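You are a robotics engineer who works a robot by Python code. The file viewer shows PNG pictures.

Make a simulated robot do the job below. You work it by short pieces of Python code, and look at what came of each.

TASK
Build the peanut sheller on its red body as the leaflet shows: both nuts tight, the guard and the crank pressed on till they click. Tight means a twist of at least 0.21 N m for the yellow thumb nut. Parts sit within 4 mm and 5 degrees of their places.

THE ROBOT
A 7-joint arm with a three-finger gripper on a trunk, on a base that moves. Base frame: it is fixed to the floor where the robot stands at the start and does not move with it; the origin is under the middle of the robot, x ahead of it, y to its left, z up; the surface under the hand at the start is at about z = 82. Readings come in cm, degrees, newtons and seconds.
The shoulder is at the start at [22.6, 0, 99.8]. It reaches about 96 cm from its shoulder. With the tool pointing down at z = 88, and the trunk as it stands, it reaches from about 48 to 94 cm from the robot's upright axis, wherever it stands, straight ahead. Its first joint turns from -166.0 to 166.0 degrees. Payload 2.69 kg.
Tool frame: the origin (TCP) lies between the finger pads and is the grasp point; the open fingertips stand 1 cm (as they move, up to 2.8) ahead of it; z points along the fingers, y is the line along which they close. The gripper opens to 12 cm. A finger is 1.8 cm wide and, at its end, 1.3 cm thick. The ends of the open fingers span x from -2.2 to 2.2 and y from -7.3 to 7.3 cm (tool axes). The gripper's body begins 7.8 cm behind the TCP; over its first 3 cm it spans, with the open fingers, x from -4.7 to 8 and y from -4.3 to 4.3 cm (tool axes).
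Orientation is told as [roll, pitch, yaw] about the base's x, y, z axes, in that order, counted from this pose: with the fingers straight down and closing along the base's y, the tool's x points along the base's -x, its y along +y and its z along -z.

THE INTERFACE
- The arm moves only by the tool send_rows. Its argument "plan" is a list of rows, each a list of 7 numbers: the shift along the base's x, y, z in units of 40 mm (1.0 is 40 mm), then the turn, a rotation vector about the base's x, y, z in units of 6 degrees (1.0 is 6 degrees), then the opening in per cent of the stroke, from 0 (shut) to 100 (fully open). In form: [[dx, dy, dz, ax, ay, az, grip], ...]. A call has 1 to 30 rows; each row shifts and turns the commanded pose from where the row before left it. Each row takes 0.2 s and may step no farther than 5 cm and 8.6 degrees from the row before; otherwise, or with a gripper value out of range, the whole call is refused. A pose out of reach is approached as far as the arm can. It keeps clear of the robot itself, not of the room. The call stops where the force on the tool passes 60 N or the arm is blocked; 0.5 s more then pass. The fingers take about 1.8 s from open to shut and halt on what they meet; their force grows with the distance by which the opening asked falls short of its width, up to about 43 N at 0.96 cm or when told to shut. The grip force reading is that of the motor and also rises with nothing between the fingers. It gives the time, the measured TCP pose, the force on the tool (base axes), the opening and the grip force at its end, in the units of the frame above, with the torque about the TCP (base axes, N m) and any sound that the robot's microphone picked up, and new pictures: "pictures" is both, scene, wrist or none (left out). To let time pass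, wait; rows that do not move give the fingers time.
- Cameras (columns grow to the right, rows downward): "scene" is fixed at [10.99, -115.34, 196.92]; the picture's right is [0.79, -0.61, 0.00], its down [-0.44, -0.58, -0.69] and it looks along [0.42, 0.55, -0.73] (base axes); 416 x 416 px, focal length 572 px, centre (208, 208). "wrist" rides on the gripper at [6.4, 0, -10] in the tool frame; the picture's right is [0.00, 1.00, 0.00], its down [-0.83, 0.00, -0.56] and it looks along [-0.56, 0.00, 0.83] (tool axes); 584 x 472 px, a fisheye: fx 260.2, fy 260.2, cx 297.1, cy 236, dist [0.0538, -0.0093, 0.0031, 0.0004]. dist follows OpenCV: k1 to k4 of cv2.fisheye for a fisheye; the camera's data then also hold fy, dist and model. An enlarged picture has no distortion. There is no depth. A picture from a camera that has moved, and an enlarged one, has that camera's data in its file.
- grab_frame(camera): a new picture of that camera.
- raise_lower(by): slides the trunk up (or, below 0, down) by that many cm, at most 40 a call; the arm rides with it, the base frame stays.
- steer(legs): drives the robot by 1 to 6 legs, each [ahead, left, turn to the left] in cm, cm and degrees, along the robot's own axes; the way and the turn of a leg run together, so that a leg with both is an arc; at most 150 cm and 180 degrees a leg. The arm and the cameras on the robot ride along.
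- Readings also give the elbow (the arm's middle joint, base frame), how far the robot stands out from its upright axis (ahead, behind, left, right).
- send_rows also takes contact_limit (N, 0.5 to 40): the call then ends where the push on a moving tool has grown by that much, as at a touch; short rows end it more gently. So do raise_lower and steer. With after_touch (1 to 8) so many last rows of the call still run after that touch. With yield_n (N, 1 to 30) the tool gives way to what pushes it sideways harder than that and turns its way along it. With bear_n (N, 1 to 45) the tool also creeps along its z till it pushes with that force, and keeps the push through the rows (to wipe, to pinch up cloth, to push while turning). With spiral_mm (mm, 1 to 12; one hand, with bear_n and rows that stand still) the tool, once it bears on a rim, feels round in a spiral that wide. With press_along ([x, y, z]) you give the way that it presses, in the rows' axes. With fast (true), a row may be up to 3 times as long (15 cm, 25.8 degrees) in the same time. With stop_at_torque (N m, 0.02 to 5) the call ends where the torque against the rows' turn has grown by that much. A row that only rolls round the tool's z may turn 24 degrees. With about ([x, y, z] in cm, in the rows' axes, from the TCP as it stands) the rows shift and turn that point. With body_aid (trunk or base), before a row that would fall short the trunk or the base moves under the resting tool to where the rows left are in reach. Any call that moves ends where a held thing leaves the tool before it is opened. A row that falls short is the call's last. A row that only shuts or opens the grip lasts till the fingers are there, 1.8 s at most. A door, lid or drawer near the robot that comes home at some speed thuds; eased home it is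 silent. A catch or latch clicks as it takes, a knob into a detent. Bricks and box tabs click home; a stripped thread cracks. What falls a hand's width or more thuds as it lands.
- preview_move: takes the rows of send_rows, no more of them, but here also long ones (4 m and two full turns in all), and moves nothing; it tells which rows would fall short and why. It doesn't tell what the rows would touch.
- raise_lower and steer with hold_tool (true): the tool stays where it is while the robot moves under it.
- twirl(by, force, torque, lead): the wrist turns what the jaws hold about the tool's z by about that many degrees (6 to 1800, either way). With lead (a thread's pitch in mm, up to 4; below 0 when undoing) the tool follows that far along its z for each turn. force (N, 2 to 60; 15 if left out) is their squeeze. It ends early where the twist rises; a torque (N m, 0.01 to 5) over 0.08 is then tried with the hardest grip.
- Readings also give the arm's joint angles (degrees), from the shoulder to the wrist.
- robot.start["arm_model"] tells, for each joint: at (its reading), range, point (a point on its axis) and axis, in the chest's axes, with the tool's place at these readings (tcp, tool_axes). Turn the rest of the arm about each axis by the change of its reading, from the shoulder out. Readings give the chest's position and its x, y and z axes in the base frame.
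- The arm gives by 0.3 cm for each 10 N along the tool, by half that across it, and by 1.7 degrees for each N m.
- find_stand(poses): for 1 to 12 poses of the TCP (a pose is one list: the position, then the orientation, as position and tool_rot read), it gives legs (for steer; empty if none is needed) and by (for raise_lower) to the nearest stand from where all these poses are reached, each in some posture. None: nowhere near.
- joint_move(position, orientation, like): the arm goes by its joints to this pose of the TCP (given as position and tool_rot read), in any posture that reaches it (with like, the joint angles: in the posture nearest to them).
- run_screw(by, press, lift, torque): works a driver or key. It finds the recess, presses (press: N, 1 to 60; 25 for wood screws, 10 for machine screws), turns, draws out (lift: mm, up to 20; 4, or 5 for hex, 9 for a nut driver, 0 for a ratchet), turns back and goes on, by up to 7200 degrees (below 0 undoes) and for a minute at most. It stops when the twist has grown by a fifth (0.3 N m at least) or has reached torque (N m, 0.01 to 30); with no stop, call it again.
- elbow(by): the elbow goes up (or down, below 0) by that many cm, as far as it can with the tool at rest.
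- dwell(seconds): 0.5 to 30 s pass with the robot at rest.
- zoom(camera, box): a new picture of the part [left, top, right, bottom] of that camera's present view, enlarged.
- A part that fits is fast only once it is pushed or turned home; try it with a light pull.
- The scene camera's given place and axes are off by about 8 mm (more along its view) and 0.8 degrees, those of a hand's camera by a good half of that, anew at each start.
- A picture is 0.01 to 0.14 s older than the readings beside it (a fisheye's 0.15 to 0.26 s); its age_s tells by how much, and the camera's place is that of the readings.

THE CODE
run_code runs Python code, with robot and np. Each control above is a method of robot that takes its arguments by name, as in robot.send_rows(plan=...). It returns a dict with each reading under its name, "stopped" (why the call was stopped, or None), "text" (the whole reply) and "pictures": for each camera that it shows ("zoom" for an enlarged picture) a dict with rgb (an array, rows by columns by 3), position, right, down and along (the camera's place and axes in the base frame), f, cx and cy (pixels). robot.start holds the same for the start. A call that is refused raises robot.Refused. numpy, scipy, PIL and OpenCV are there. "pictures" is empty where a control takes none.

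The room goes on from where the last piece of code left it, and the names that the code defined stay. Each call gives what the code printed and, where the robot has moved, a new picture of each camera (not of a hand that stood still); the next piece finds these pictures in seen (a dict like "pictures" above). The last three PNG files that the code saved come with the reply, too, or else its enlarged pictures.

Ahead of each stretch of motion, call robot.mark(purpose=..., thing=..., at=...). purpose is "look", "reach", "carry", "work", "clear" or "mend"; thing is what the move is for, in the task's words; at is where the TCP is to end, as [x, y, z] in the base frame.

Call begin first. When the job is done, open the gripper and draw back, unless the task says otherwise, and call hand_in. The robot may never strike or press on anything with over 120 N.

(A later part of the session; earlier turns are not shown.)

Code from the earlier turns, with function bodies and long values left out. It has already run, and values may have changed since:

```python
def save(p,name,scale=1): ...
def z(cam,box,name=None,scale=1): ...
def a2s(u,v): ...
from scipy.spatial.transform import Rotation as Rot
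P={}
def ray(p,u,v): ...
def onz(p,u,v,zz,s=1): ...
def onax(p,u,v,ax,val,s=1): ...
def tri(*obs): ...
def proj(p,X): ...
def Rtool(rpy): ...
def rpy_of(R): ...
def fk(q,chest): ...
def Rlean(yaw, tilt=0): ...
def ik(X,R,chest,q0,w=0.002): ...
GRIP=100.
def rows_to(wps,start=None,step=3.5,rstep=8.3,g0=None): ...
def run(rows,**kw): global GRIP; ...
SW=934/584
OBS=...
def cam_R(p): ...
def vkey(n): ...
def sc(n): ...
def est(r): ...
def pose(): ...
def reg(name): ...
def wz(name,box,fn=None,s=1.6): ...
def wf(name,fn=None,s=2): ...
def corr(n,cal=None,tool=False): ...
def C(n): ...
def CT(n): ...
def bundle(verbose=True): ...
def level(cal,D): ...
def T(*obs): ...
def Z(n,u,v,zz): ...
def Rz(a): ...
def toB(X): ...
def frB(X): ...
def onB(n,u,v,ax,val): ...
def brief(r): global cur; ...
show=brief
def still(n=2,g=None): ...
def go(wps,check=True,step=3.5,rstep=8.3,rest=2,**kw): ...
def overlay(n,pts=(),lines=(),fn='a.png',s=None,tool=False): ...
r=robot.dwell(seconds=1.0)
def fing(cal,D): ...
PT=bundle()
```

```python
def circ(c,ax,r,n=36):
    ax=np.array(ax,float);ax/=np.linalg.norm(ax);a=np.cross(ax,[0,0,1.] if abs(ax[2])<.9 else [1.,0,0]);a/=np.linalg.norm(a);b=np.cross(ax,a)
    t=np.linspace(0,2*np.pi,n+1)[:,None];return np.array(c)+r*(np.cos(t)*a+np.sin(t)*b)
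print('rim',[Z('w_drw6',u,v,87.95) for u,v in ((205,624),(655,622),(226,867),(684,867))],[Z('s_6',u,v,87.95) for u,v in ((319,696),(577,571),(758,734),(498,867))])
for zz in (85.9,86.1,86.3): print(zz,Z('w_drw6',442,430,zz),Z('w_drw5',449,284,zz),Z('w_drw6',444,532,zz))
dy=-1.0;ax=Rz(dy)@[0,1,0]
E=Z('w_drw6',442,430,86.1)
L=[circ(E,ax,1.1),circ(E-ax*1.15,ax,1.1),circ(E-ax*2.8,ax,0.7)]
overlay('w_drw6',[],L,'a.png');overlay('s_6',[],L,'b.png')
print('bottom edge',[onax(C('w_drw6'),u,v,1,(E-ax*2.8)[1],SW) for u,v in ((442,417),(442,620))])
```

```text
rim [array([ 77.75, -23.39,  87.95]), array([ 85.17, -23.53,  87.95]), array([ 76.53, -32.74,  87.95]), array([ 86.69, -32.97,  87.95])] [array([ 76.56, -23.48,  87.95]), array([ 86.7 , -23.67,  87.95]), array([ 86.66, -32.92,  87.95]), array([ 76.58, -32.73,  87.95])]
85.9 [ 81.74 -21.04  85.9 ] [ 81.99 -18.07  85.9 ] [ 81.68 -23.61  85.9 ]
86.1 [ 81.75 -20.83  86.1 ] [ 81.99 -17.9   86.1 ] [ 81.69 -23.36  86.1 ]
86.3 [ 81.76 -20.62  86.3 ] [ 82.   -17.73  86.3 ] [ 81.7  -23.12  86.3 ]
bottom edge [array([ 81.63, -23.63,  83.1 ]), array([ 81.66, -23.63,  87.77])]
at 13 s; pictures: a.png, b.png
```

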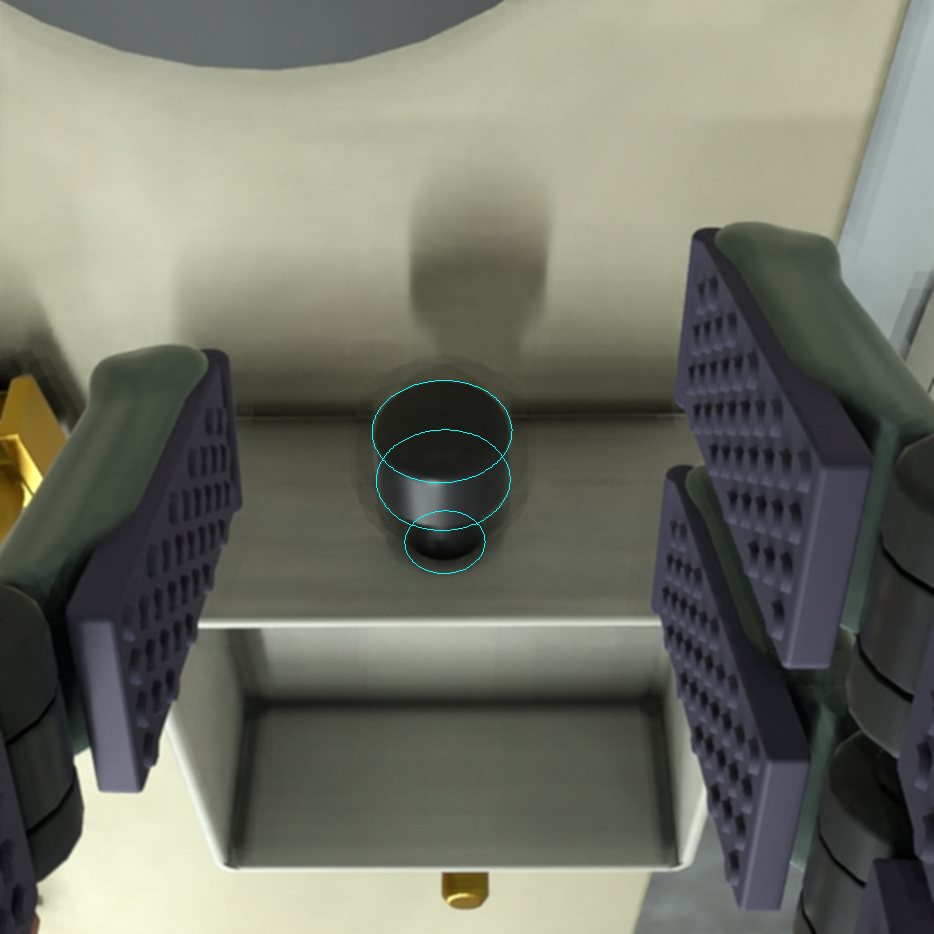

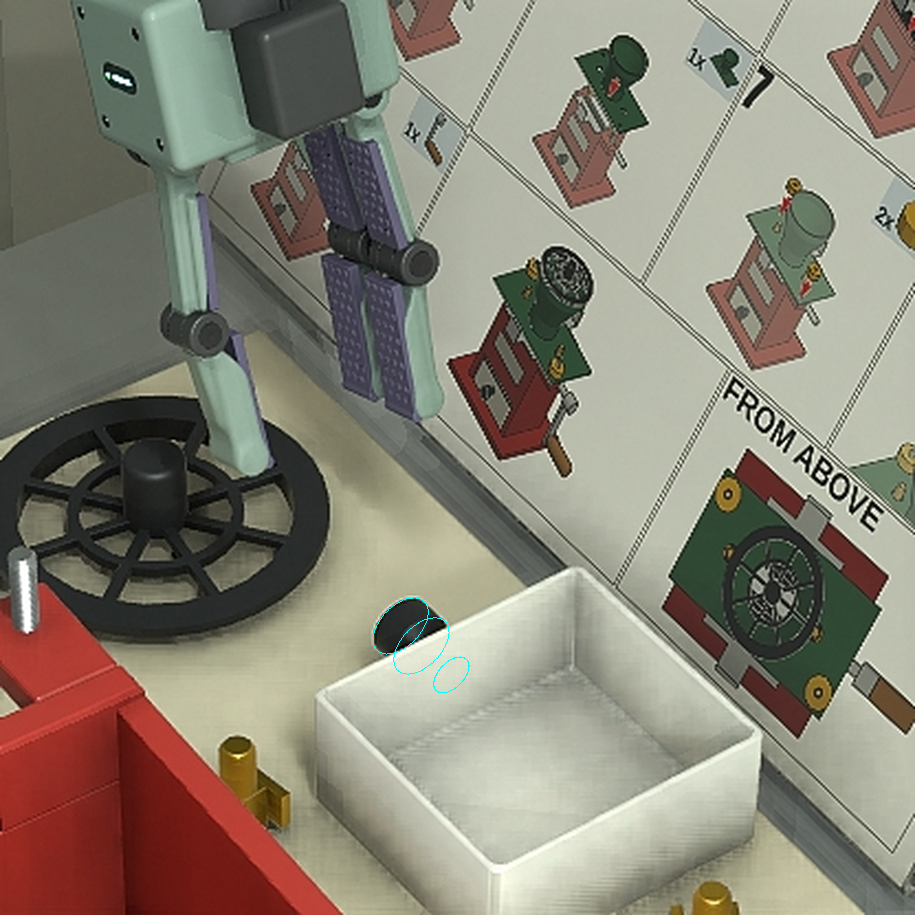

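```python
print('leaflet',T(('w_leaf2',0*SW/2,292*SW/2),('w_scr4',0,0))[0] if 0 else tri((C('w2'),1,272,1),(C('s0'),315,117.1,1)), tri((C('w2'),130,192,1),(C('s0'),261.5,211.9,1)))
K=E-ax*0.5;Rg=Rlean(269,20)
Xg=K-Rg@[-0.65,0,1.5];print(K,Xg)
robot.mark(purpose='reach',thing='drawer',at=list(map(float,Xg)))
go([(Xg-Rg[:,2]*3+[0,0.3,0],Rg,34,2.5),(Xg,Rg,30,1.5)],contact_limit=8)
wz('w_drw7',[215,130,385,300],'a.png')
overlay('w_drw7',[],L,'a.png')
```

```text
leaflet (array([109.01, -34.49, 103.95]), [0.96, 0.96]) (array([ 89.98, -36.89,  82.38]), [0.05, 0.05])
[ 81.74 -21.33  86.1 ] [ 81.76 -20.21  87.29]
t 16.6 stop None X [ 81.5  -20.3   87.45] rpy [  0.2 -20.3 -91.2] F [0.1, -0.7, 0.3] [-0.29, 0.25, -0.02] T [-0.01, 0.07, 0.0] open 3.61 0.0 q [-59.3, 105.5, 94.2, 78.4, 54.6, 83.1, -106.0] elb [46.07, -4.08, 109.23]
at 17 s; pictures: scene, wrist, a.png
```

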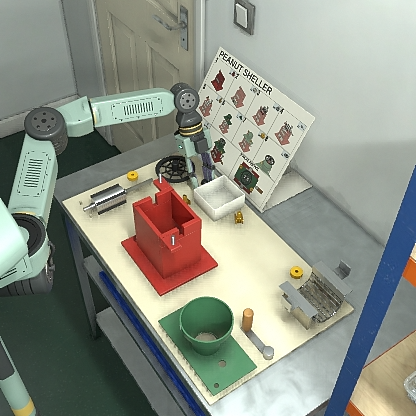

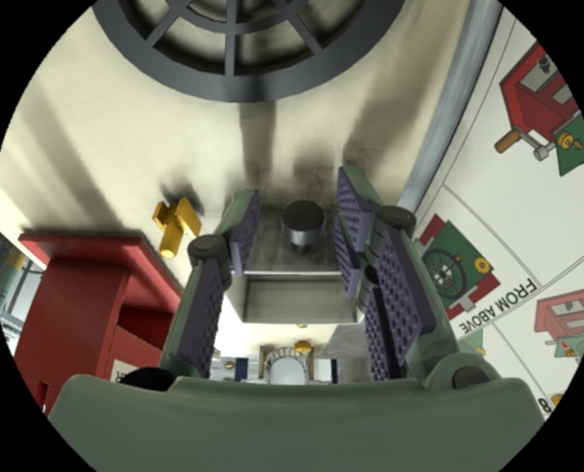

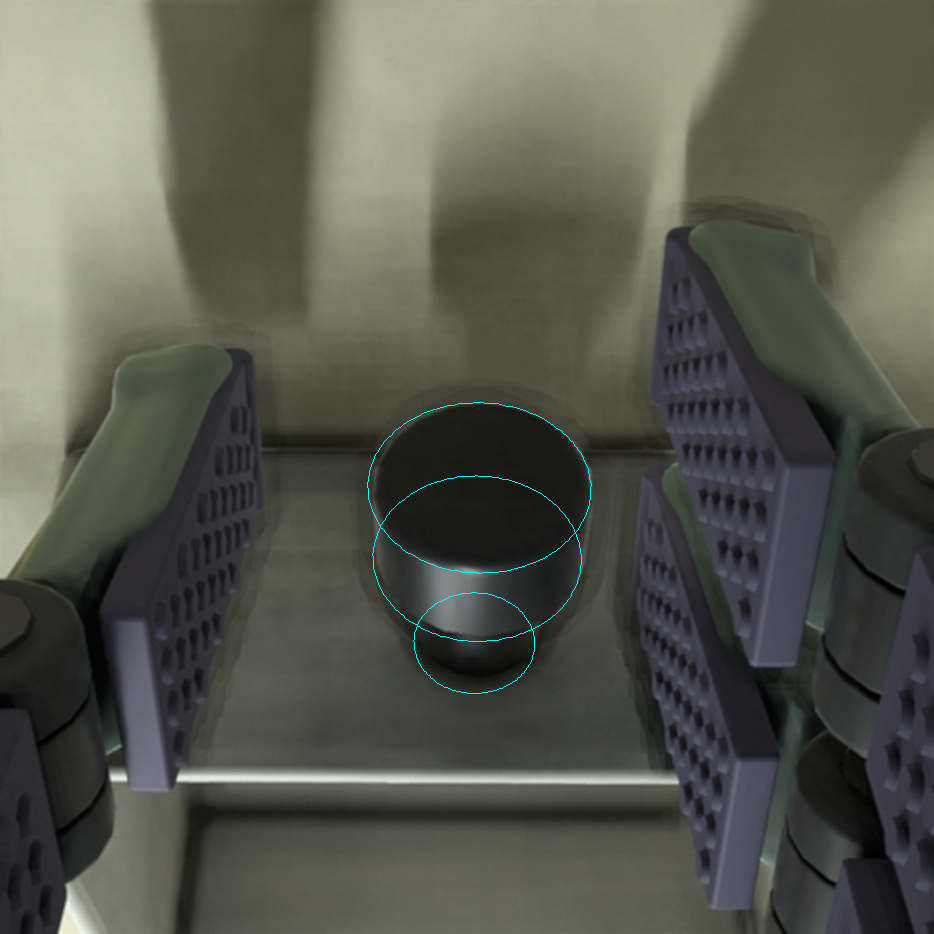

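```python
CMD=[np.array([81.6,-20.2,87.55]),Rg.copy()]
def run(rows,**kw):
    global GRIP
    for i in range(0,len(rows),30):
        part=rows[i:i+30]
        r=robot.send_rows(plan=part,**kw)
        GRIP=part[-1][6]
        for w in part:
            CMD[0]=CMD[0]+np.array(w[:3])*4;CMD[1]=Rot.from_rotvec(np.array(w[3:6])*6,degrees=True).as_matrix()@CMD[1]
        if r['stopped'] or i+30>=len(rows): break
    show(r)
    X,R=pose()
    print('  meas-cmd',(X-CMD[0]).round(2),Rot.from_matrix(R@CMD[1].T).as_rotvec(degrees=True).round(1))
    if r['stopped'] or any(k in kw for k in('bear_n','yield_n','spiral_mm')): CMD[0],CMD[1]=X,R
    return r
def go(wps,check=True,step=3.5,rstep=8.3,rest=2,frm='cmd',pre=[],**kw):
    st=tuple(CMD) if frm=='cmd' else pose()
    g0=pre[-1][6] if pre else None
    rows=rows_to(wps,start=st,step=step,rstep=rstep,g0=g0)
    if check:
        t=robot.preview_move(plan=rows if len(rows)<=30 else rows_to(wps,start=st,step=step*3,rstep=rstep*3))['text']
        if 'every row' not in t:
            print('PREVIEW:',t);return None
    rows=pre+rows+still(rest,rows[-1][6])
    return run(rows,**kw)
rows=rows_to([(Xg,Rg,24)])+still(1,0)+still(1,0)
run(rows)
G_drw=pose()
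wz('w_drw8',[215,180,385,350],'a.png')
```

```text
t 17.7 stop None X [ 81.72 -20.15  87.21] rpy [ -0.3 -19.9 -90.9] F [0.2, 1.0, 0.0] [0.17, 0.58, 0.06] T [-0.02, 0.02, 0.03] open 2.15 42.9 q [-58.7, 105.4, 94.6, 77.5, 54.7, 83.5, -105.9] elb [46.7, -4.39, 108.85]
  meas-cmd [-0.13 -0.04 -0.18] [-0.2  0.1 -0.1]
at 18 s; pictures: scene, wrist, a.png
```

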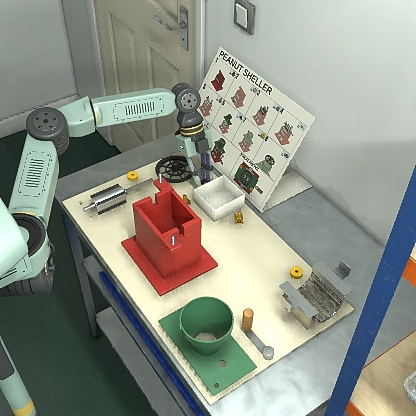

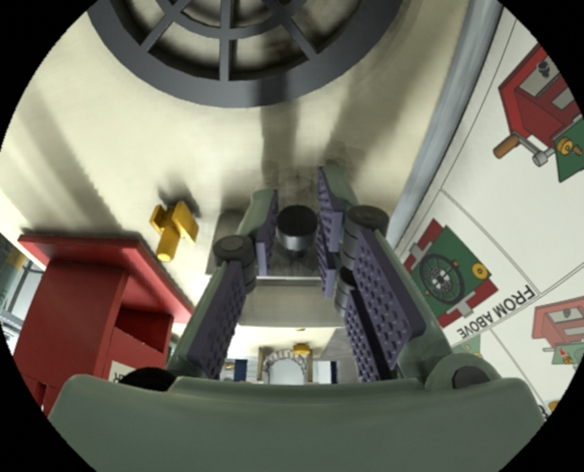

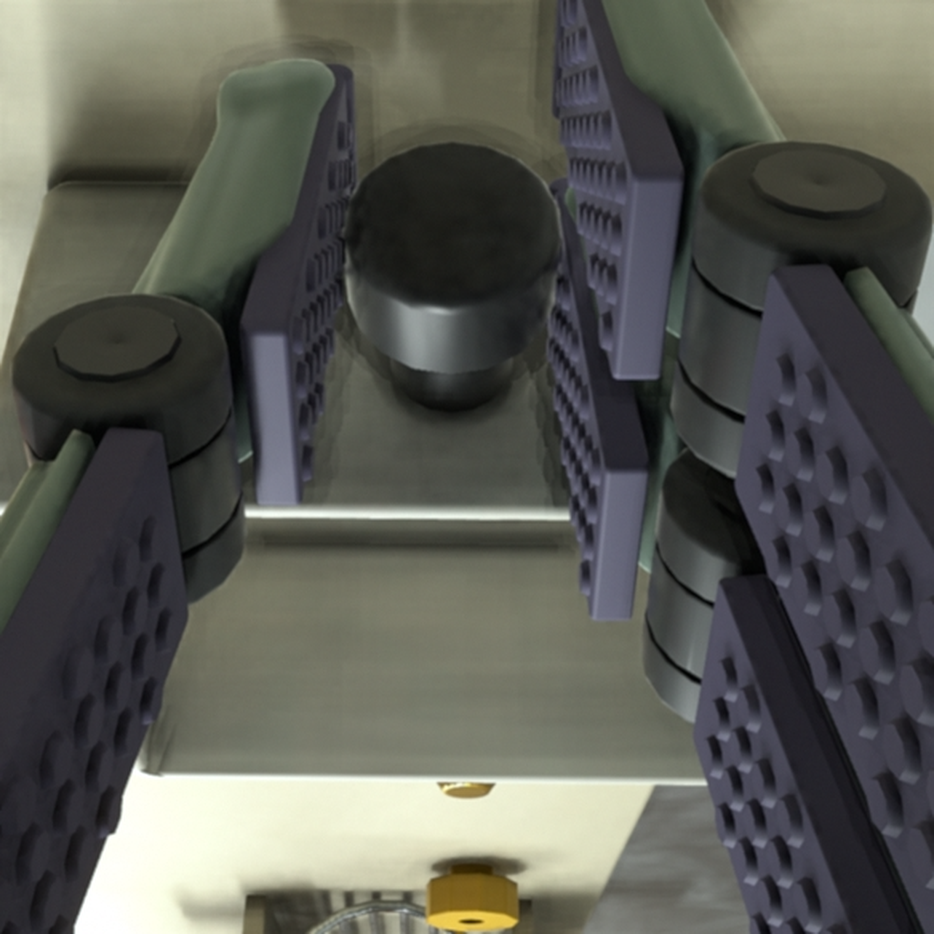

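```python
bc=(PT['studP']+PT['studM'])/2;BY=-2.8
for k in ('studP','lintP','seamP','slotP_in+','slotP_in-','slotM_out+','bp++','bp--'): print(k,toB(PT[k]))
def place(G,O0,Ro0,O1,Ro1):
    """tool pose that takes object frame (O0,Ro0) at grasp G to (O1,Ro1)"""
    D=Ro1@Ro0.T
    return np.array(O1)+D@(G[0]-np.array(O0)),D@G[1]
F0=np.array([81.66,-23.38,83.3]);RF0=Rz(89.0)
def drw(x,zz,y=0): return place(G_drw,F0,RF0,frB([x,y,zz]),Rz(BY))
Xp,Rp=drw(15.9,86.2);print(Xp,rpy_of(Rp))
robot.mark(purpose='carry',thing='drawer',at=list(map(float,drw(5.3,84.5)[0])))
Xa=G_drw[0]+[0,0,5.5]
Xb=np.array([81.5,-28.5,Xa[2]+0.3]);Rb=Rz(-48)@G_drw[1]
Xc=Xp+[1.0,0.3,2.6]
go([(G_drw[0]+[0,0,1.5],None,0,0.8),(Xa,None,0,2.0),(Xb,Rb,0),(Xc,Rp,0),(Xp,Rp,0,1.5)],rstep=7,rest=3)
wz('w_drw9',[180,170,420,390],'a.png')
P['s_9']=z('scene',[150,160,270,280],'b.png',2.2)
```

```text
studP [  3.98   9.48 102.55]
lintP [ 5.41  5.44 89.92]
seamP [ 5.37  5.47 96.52]
slotP_in+ [ 0.69  5.62 96.61]
slotP_in- [-0.7   5.63 96.58]
slotM_out+ [ 0.68 -6.72 96.8 ]
bp++ [ 8.39  9.91 84.52]
bp-- [-8.41 -9.93 84.48]
[ 79.05 -36.42  90.11] [ -0.3  -19.91 177.31]
t 22.4 stop None X [ 79.1  -36.24  89.91] rpy [  0.1 -20.  177.2] F [-0.6, 0.8, -0.9] [0.0, -0.05, -1.82] T [0.03, -0.13, 0.0] open 2.15 42.9 q [-31.8, 106.1, 93.4, 70.6, 61.4, 108.2, -38.1] elb [56.83, -16.91, 109.6]
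  meas-cmd [ 0.04  0.17 -0.2 ] [-0.4  0.1  0. ]
at 22 s; pictures: scene, wrist, a.png, b.png
```

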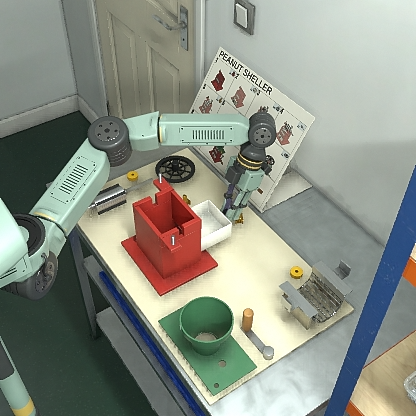

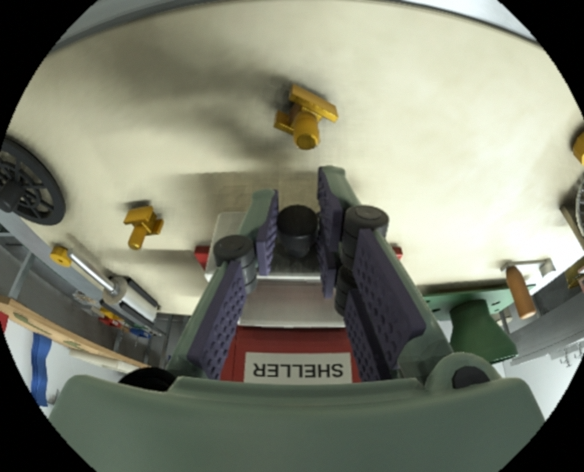

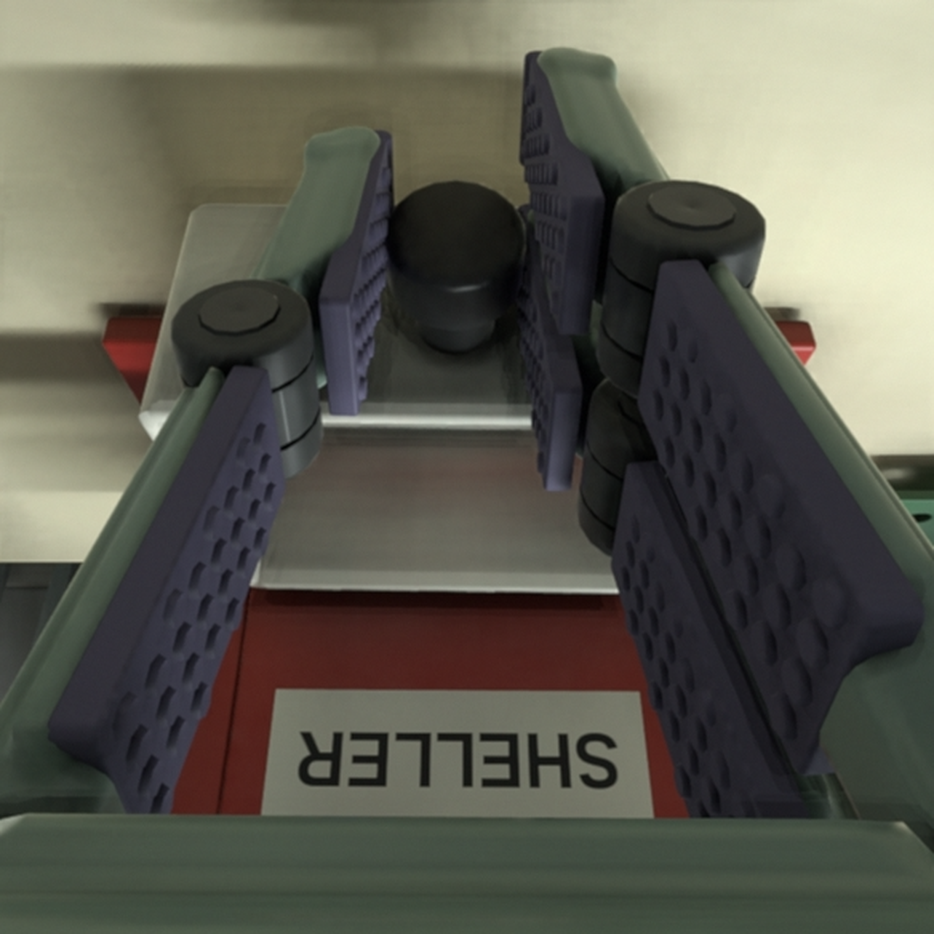

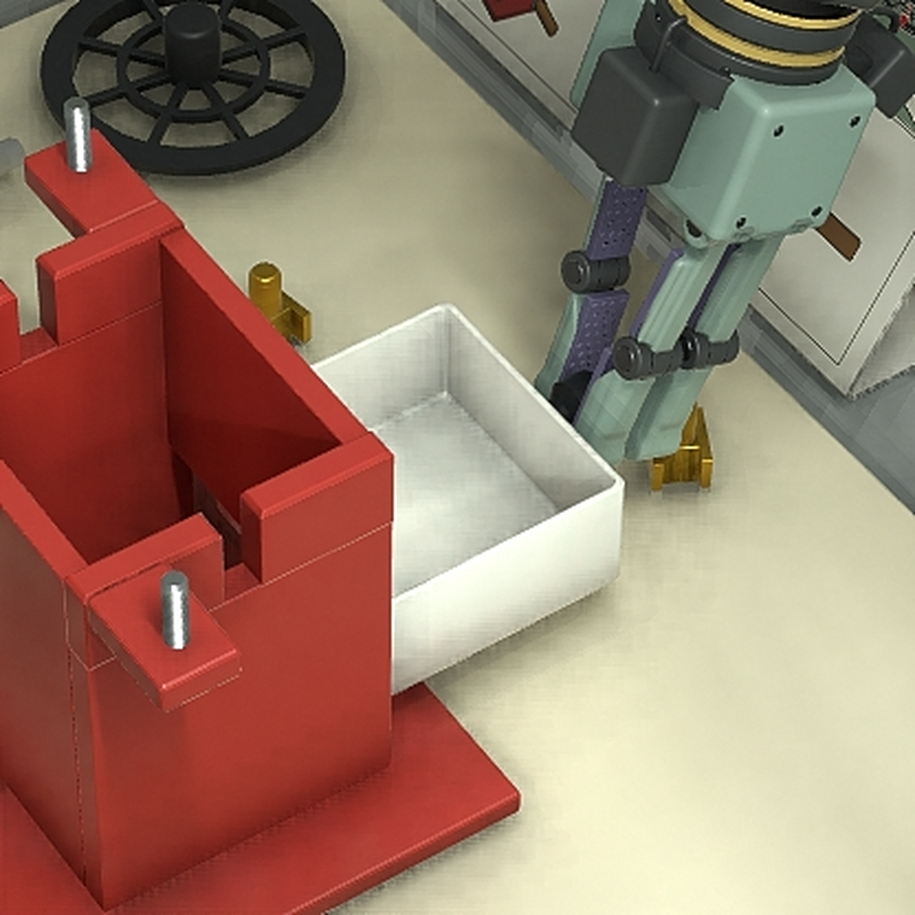

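```python
def box(x0,x1,y0,y1,z0,z1):
    a=[[x0,y0],[x1,y0],[x1,y1],[x0,y1],[x0,y0]]
    return [np.array([p+[z0] for p in a]),np.array([p+[z1] for p in a])]+[np.array([p+[z0],p+[z1]]) for p in a[:4]]
def held(G,O0,Ro0,now=None):
    X,R=now or pose();D=R@G[1].T
    return X+D@(np.array(O0)-G[0]),D@Ro0
def tf(L,O,R): return [np.array(l)@R.T+O for l in L]
O,Ro=held(G_drw,F0,RF0)
DRW=box(-9.5,0,-5.2,5.2,0,4.65)
OP=tf([np.array([[5.35,-5.6,84.5],[5.35,5.6,84.5],[5.35,5.6,89.9],[5.35,-5.6,89.9],[5.35,-5.6,84.5]])],frB([0,0,0]),Rz(BY))
overlay('w_drw9',[],tf(DRW,O,Ro)+OP,'a.png');overlay('s_9',[],tf(DRW,O,Ro)+OP,'b.png')
print(toB(O))
def armpts(q=None):
    q=cur['joint angles'] if q is None else q
    return fk(q,np.array(cur['chest position']))[2]
def segd(a,b,p):
    t=np.clip((p-a)@(b-a)/((b-a)@(b-a)),0,1);return np.linalg.norm(a+t*(b-a)-p)
def armclear(X,R,p):
    q,e=ik(X,R,np.array(cur['chest position']),np.array(cur['joint angles']));A=armpts(q)
    return q.round(0),round(e,2),A[3],round(segd(A[3],A[5],p),1),round(segd(A[4],A[5],p),1)
for x in (15.9,10,5.3): print(armclear(*drw(x,84.7),PT['studP']))
```

```text
[15.93  0.15 86.01]
(array([-32., 105.,  94.,  72.,  62., 107., -39.]), np.float64(0.0), array([ 57.11, -16.69, 109.1 ]), np.float64(8.0), np.float64(9.9))
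(array([-40., 107.,  91.,  88.,  59., 104., -46.]), np.float64(0.0), array([ 54.29, -12.42, 110.13]), np.float64(8.6), np.float64(9.9))
(array([-46., 108.,  89.,  99.,  57., 101., -51.]), np.float64(0.0), array([ 51.99,  -9.76, 110.81]), np.float64(8.5), np.float64(9.3))
at 22 s; pictures: a.png, b.png
```

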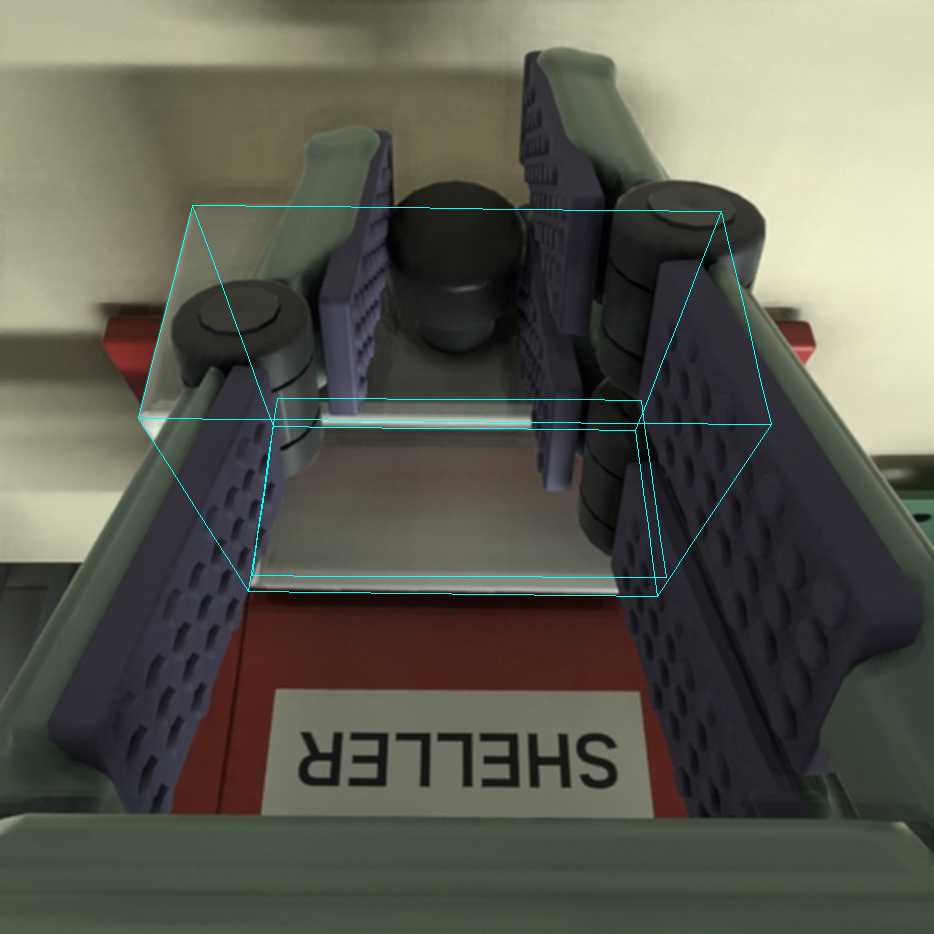

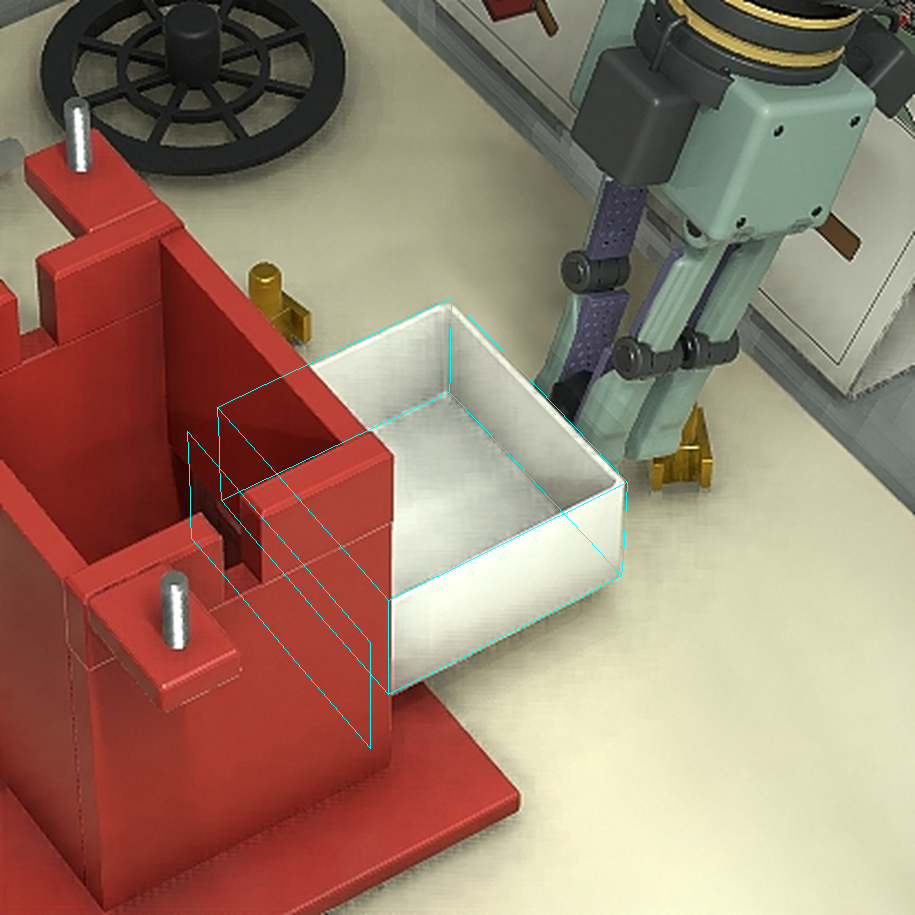

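```python
def dw(x,zz,y=-0.03,st=1.5): 
    X,R=drw(x,zz,y);return (X,R,0,st)
r=go([dw(15.4,84.9),dw(13,84.85),dw(6.3,84.7,st=2),dw(5.0,84.6,st=0.3)],frm='meas',contact_limit=5)
O,Ro=held(G_drw,F0,RF0);print(toB(O))
wz('w_drw10',[180,170,420,390],'a.png')
P['s_10']=z('scene',[130,150,250,290],'b.png',2.2)
```

```text
t 28.2 stop stopped in row 13: the force on the tool changed by as much as was asked; the commanded pose now lies on the row's line, as far along as the tool got X [ 68.47 -35.99  88.65] rpy [ -0.6 -20.  177.5] F [0.3, -0.5, -1.7] None T [0.01, -0.08, -0.02] open 2.15 43.7 q [-45.9, 107.9, 89.2, 98.9, 57.1, 101.2, -51.4] elb [52.12, -10.09, 110.95]
  > stopped in row 13: the force on the tool changed by as much as was asked; the commanded pose now lies on the row's line, as far along as the tool got
  meas-cmd [ 0.35  0.09 -0.06] [-0.1  0.2  0.1]
[ 5.3  -0.07 84.75]
at 28 s; pictures: scene, wrist, a.png, b.png
```

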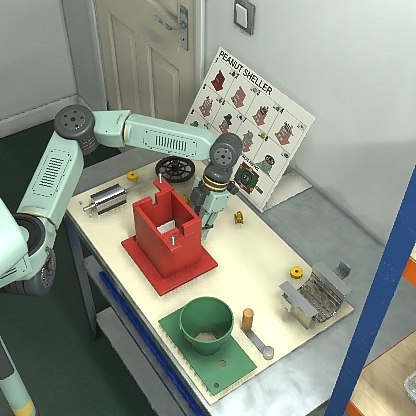

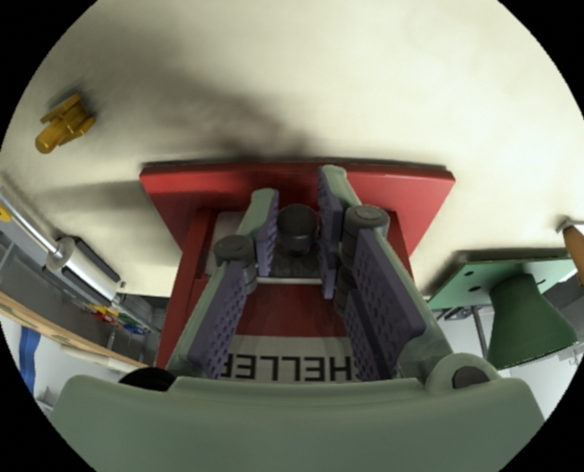

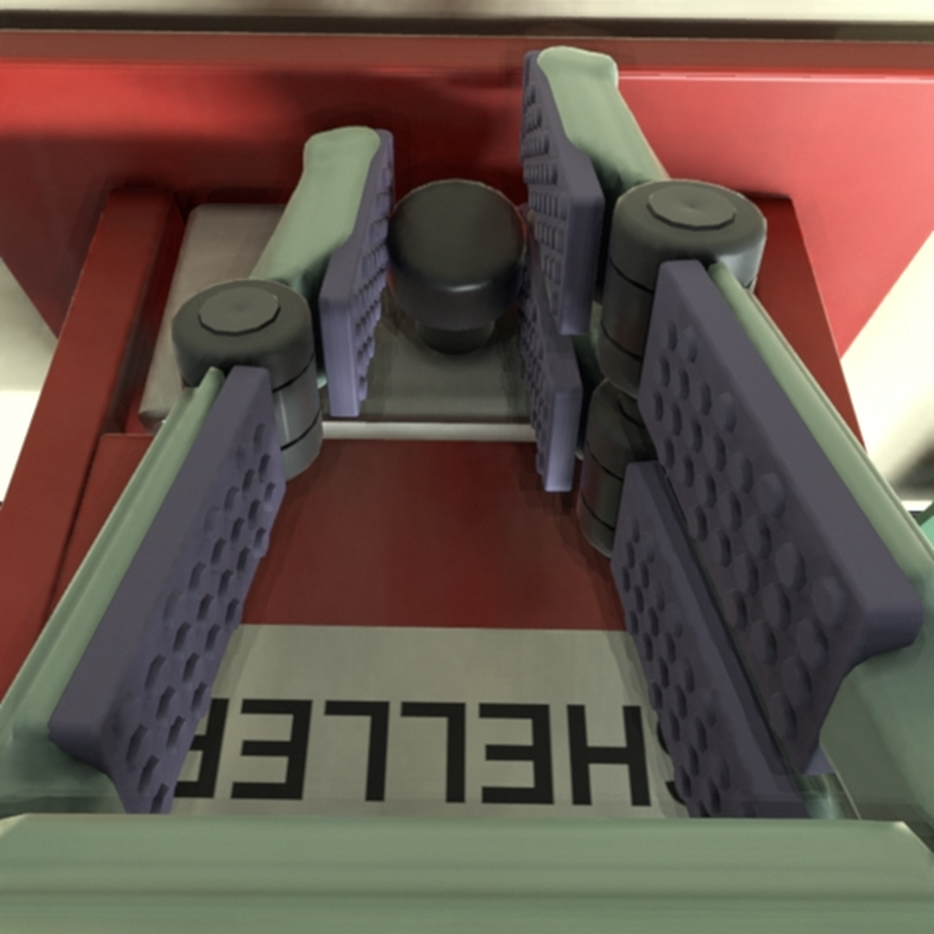

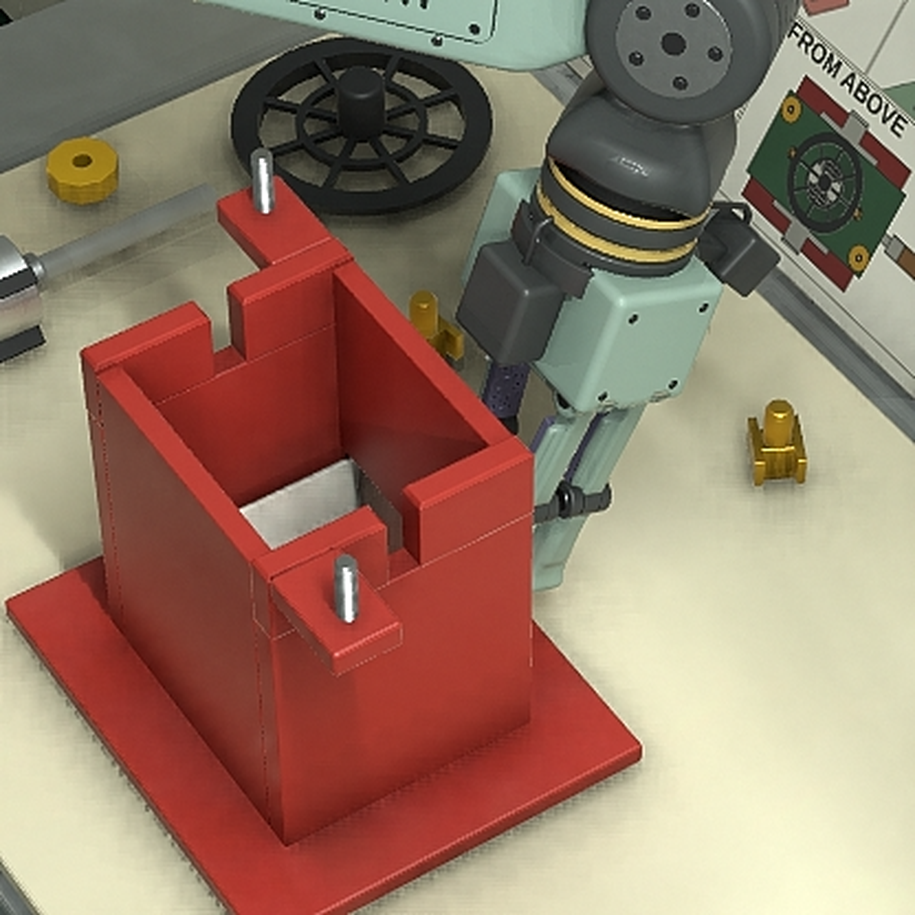

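```python
S={}
S['Nt+']=T(('w_scr1',392,253),('w_nut2',775,233),('s_scr',83,460),('w_far6',110,834))
S['Nt-']=T(('w_scr1',249,251),('w_nut2',712,9),('s_scr',187,571),('w_far6',124,849))
S['Ft+']=T(('w_scr1',472,767),('w_nut2',166,293),('s_scr',756,53),('w_far6',813,837))
S['Ft-']=T(('w_scr1',357,765),('w_nut2',33,80),('s_scr',866,151),('w_far6',803,852))
S['No-']=T(('w_scr1',138,257),('s_scr',397,721),('w_far6',241,767))
S['Ni-']=T(('w_scr1',157,337),('s_scr',495,659),('w_far6',333,769))
S['Fi-']=T(('w_scr1',215,561),('s_scr',793,466),('w_far6',609,769))
S['Fo-']=T(('w_scr1',227,623),('s_scr',887,405),('w_far6',700,770))
S['Nbend+']=T(('w_scr1',421,171),('w_nut2',835,311),('w_far6',114,711))
S['Fbend+']=T(('w_nut2',285,359),('w_far6',815,716))
for k,v in S.items(): print(k,v)
cs=(PT['scrNi+']+PT['scrFi+']+S['Ni-'][0]+S['Fi-'][0])/4;print('centre',cs)
a=PT['scrFo+']-PT['scrNo+'];b=S['Fo-'][0]-S['No-'][0];c=S['Ft+'][0]+S['Ft-'][0]-S['Nt+'][0]-S['Nt-'][0]
e=PT['scrNi+']+PT['scrFi+']-S['Ni-'][0]-S['Fi-'][0]
print([np.degrees(np.arctan2(v[1],v[0])) for v in (a,b,c,e)])
print('bottom',onax(C('w_far6'),470,421,1,-62.95,SW),'wall outer',onax(C('w_far6'),296,590,1,-62.8,SW),onax(C('w_far6'),633,590,1,-63.05,SW))
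print('mouth',[onB('w_body2b',u,v,2,99.3) for u,v in ((172,447),(120,448),(679,433),(733,435))])
print('top',toB(T(('w_body2b',172,447),('w_body4b',282,326),('w_body0',557,793))[0]),T(('w_body2b',172,447),('w_body4b',282,326),('w_body0',557,793))[1])
print('top',toB(T(('w_body2b',679,433),('w_body4b',263,566),('w_body0',531,512))[0]))
print('sidewall top',toB(T(('w_body2b',466,499),('w_body4b',221,478),('w_body0',588,647))[0]),toB(T(('w_body2b',388,499),('w_body4b',224,444),('w_body0',595,689))[0]))
```

```text
Nt+ (array([ 69.68, -66.31,  92.91]), [0.05, 0.0, 0.04, 0.04])
Nt- (array([ 69.55, -69.38,  92.93]), [0.03, 0.05, 0.01, 0.07])
Ft+ (array([ 87.63, -66.89,  92.92]), [0.05, 0.05, 0.01, 0.01])
Ft- (array([ 87.59, -69.99,  92.9 ]), [0.01, 0.01, 0.02, 0.02])
No- (array([ 71.91, -73.18,  90.4 ]), [0.07, 0.02, 0.05])
Ni- (array([ 74.48, -73.3 ,  90.4 ]), [0.03, 0.07, 0.03])
Fi- (array([ 82.46, -73.52,  90.39]), [0.05, 0.04, 0.01])
Fo- (array([ 85.04, -73.67,  90.39]), [0.05, 0.05, 0.04])
Nbend+ (array([ 69.57, -66.3 ,  90.14]), [0.04, 0.08, 0.1])
Fbend+ (array([ 87.92, -66.89,  90.16]), [0.05, 0.05])
centre [ 78.63 -68.13  90.4 ]
[np.float64(-2.0498996248144112), np.float64(-2.1372360524354077), np.float64(-1.8937801234550629), np.float64(88.258265594355)]
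bottom [ 78.89 -62.95  83.67] wall outer [ 74.55 -62.8   87.9 ] [ 83.13 -63.05  87.87]
mouth [array([ 4.57,  5.65, 99.3 ]), array([ 5.51,  5.65, 99.3 ]), array([-4.56,  5.59, 99.3 ]), array([-5.53,  5.67, 99.3 ])]
top [ 4.52  5.4  99.57] [0.02, 0.02, 0.02]
top [-4.55  5.41 99.51]
sidewall top [-0.71  6.64 99.71] [ 0.67  6.65 99.71]
at 28 s; pictures: none, as the robot has not moved
```

```python
SC0=np.array([78.63,-68.14,90.4]);SR0=Rz(-2.0)
Xs=np.array([69.61,-67.84,93.45]);Rs=Rlean(88)
ch=np.array(cur['chest position'])
for X in (Xs,[51,-35,111],[51,-35,102.6]): print(ik(np.array(X,float),Rs,ch,np.array(cur['joint angles'])))
robot.mark(purpose='clear',thing='drawer',at=[72,-37,95])
X,R=pose()
run(rows_to([(X+[-0.03,0,-0.22],R,0)],start=(X,R))+still(1,0)+still(1,30))
X1=X+[3.5,-0.3,6]
robot.mark(purpose='reach',thing='screen',at=list(map(float,Xs)))
go([(X+[1.2,0,2],R,30,2),(X1,R,30),([73,-50,100],Rlean(138,9),28),(Xs+[0,0,5.5],Rs,22)],rest=3)
wf('w11')
wz('w_scr11',[150,100,400,350],'a.png')
P['s_11']=z('scene',[260,235,370,345],'b.png',2.2)
```

```text
(array([ -3.51, 108.62,  85.59,  81.24,  72.13,  96.93,  12.43]), np.float64(0.0010360352272833994))
(array([-63.05, 113.97,  40.38, 118.1 ,  40.77, 115.  ,  14.12]), np.float64(0.001027830357951763))
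(array([-58.16, 100.41,  43.99, 130.32,  48.9 , 115.  ,   5.89]), np.float64(0.000827424638463949))
t 29.3 stop None X [ 68.39 -35.98  88.35] rpy [ -0.9 -20.  177.5] F [0.0, 0.7, -0.2] [0.58, -0.12, 0.59] T [0.02, -0.03, 0.02] open 3.62 0.0 q [-45.8, 107.7, 89.6, 99.0, 57.4, 101.0, -51.5] elb [51.75, -9.98, 111.01]
  meas-cmd [-0.05  0.01 -0.08] [ 0.2 -0.  -0. ]
t 33.5 stop None X [ 69.72 -67.94  98.99] rpy [ 0.2 -0.1 87.9] F [0.0, 0.4, 0.0] [0.08, -0.35, -0.16] T [-0.04, -0.01, 0.0] open 2.63 0.2 q [-1.5, 110.2, 80.3, 75.6, 72.1, 104.0, 14.0] elb [59.33, -35.0, 112.83]
  meas-cmd [ 0.11 -0.1   0.04] [ 0.1  0.2 -0.1]
at 34 s; pictures: scene, wrist, a.png, b.png
```

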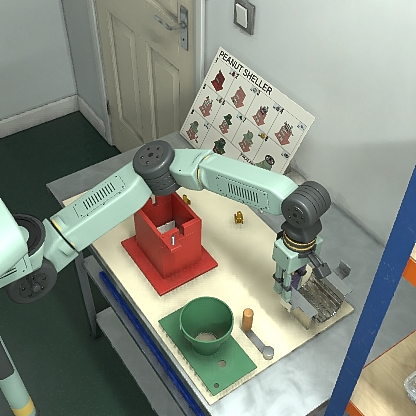

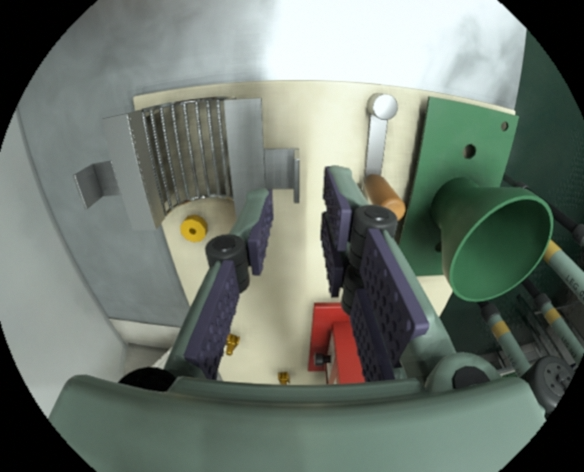

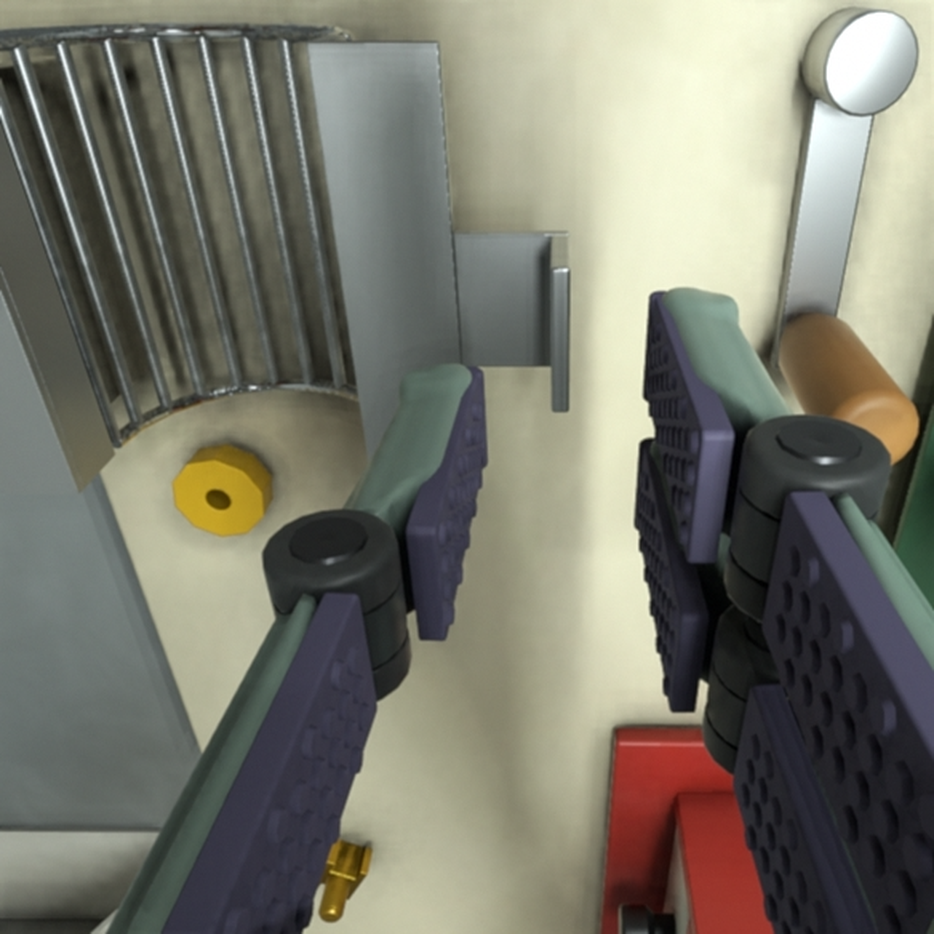

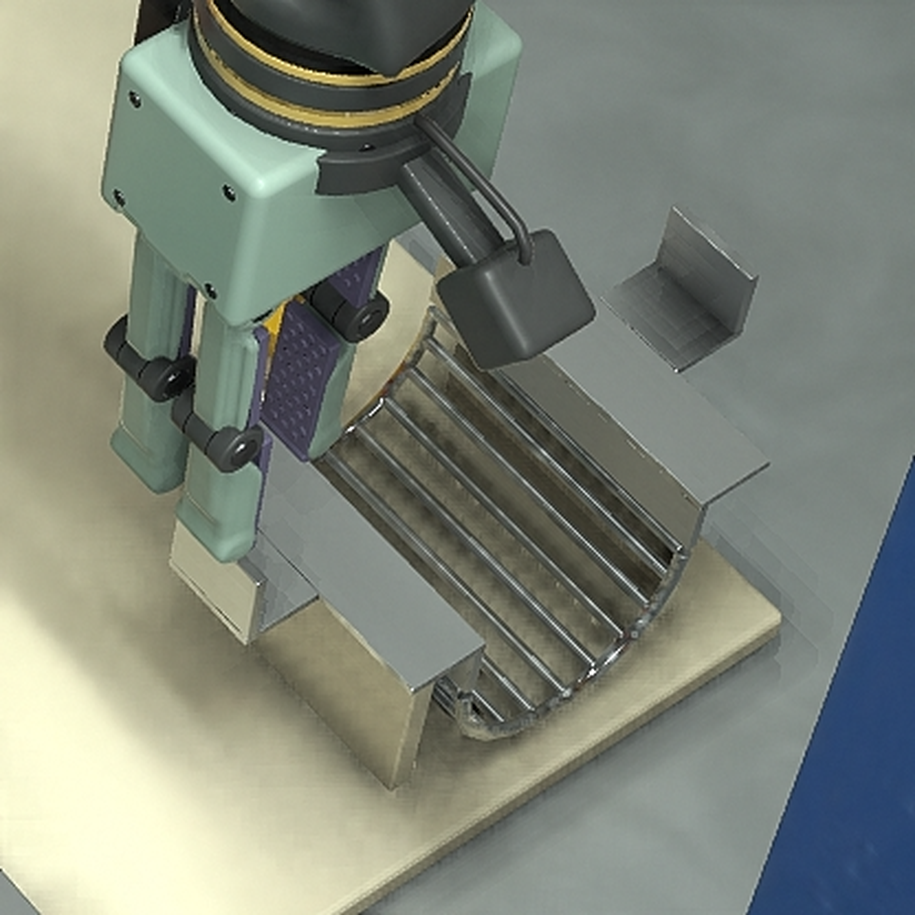

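```python
SCR=[np.array([[s*4.0,-5.28,0],[s*6.56,-5.28,0],[s*6.56,5.28,0],[s*4.0,5.28,0],[s*4.0,-5.28,0]]) for s in (1,-1)]+[np.array([[s*9.0,-1.55,0],[s*9,-1.55,2.52],[s*9,1.55,2.52],[s*9,1.55,0]]) for s in (1,-1)]
t=np.linspace(0,np.pi,13)
SCR+=[np.stack([4.3*np.cos(t),0*t+y,-2.5-4.3*np.sin(t)],1) for y in (-5.28,5.28)]
overlay('w_scr11',[PT['nut2'],PT['blk2']],tf(SCR,SC0,SR0),'a.png')
print(Z('w_scr11',561,269,92.92),Z('w_scr11',561,411,92.92))
wz('w_crank11',[335,85,435,225],'b.png')
wz('w_lid11',[395,90,565,305],'c.png')
```

```text
[ 69.72 -69.39  92.92] [ 69.81 -66.3   92.92]
at 34 s; pictures: a.png, b.png, c.png
```

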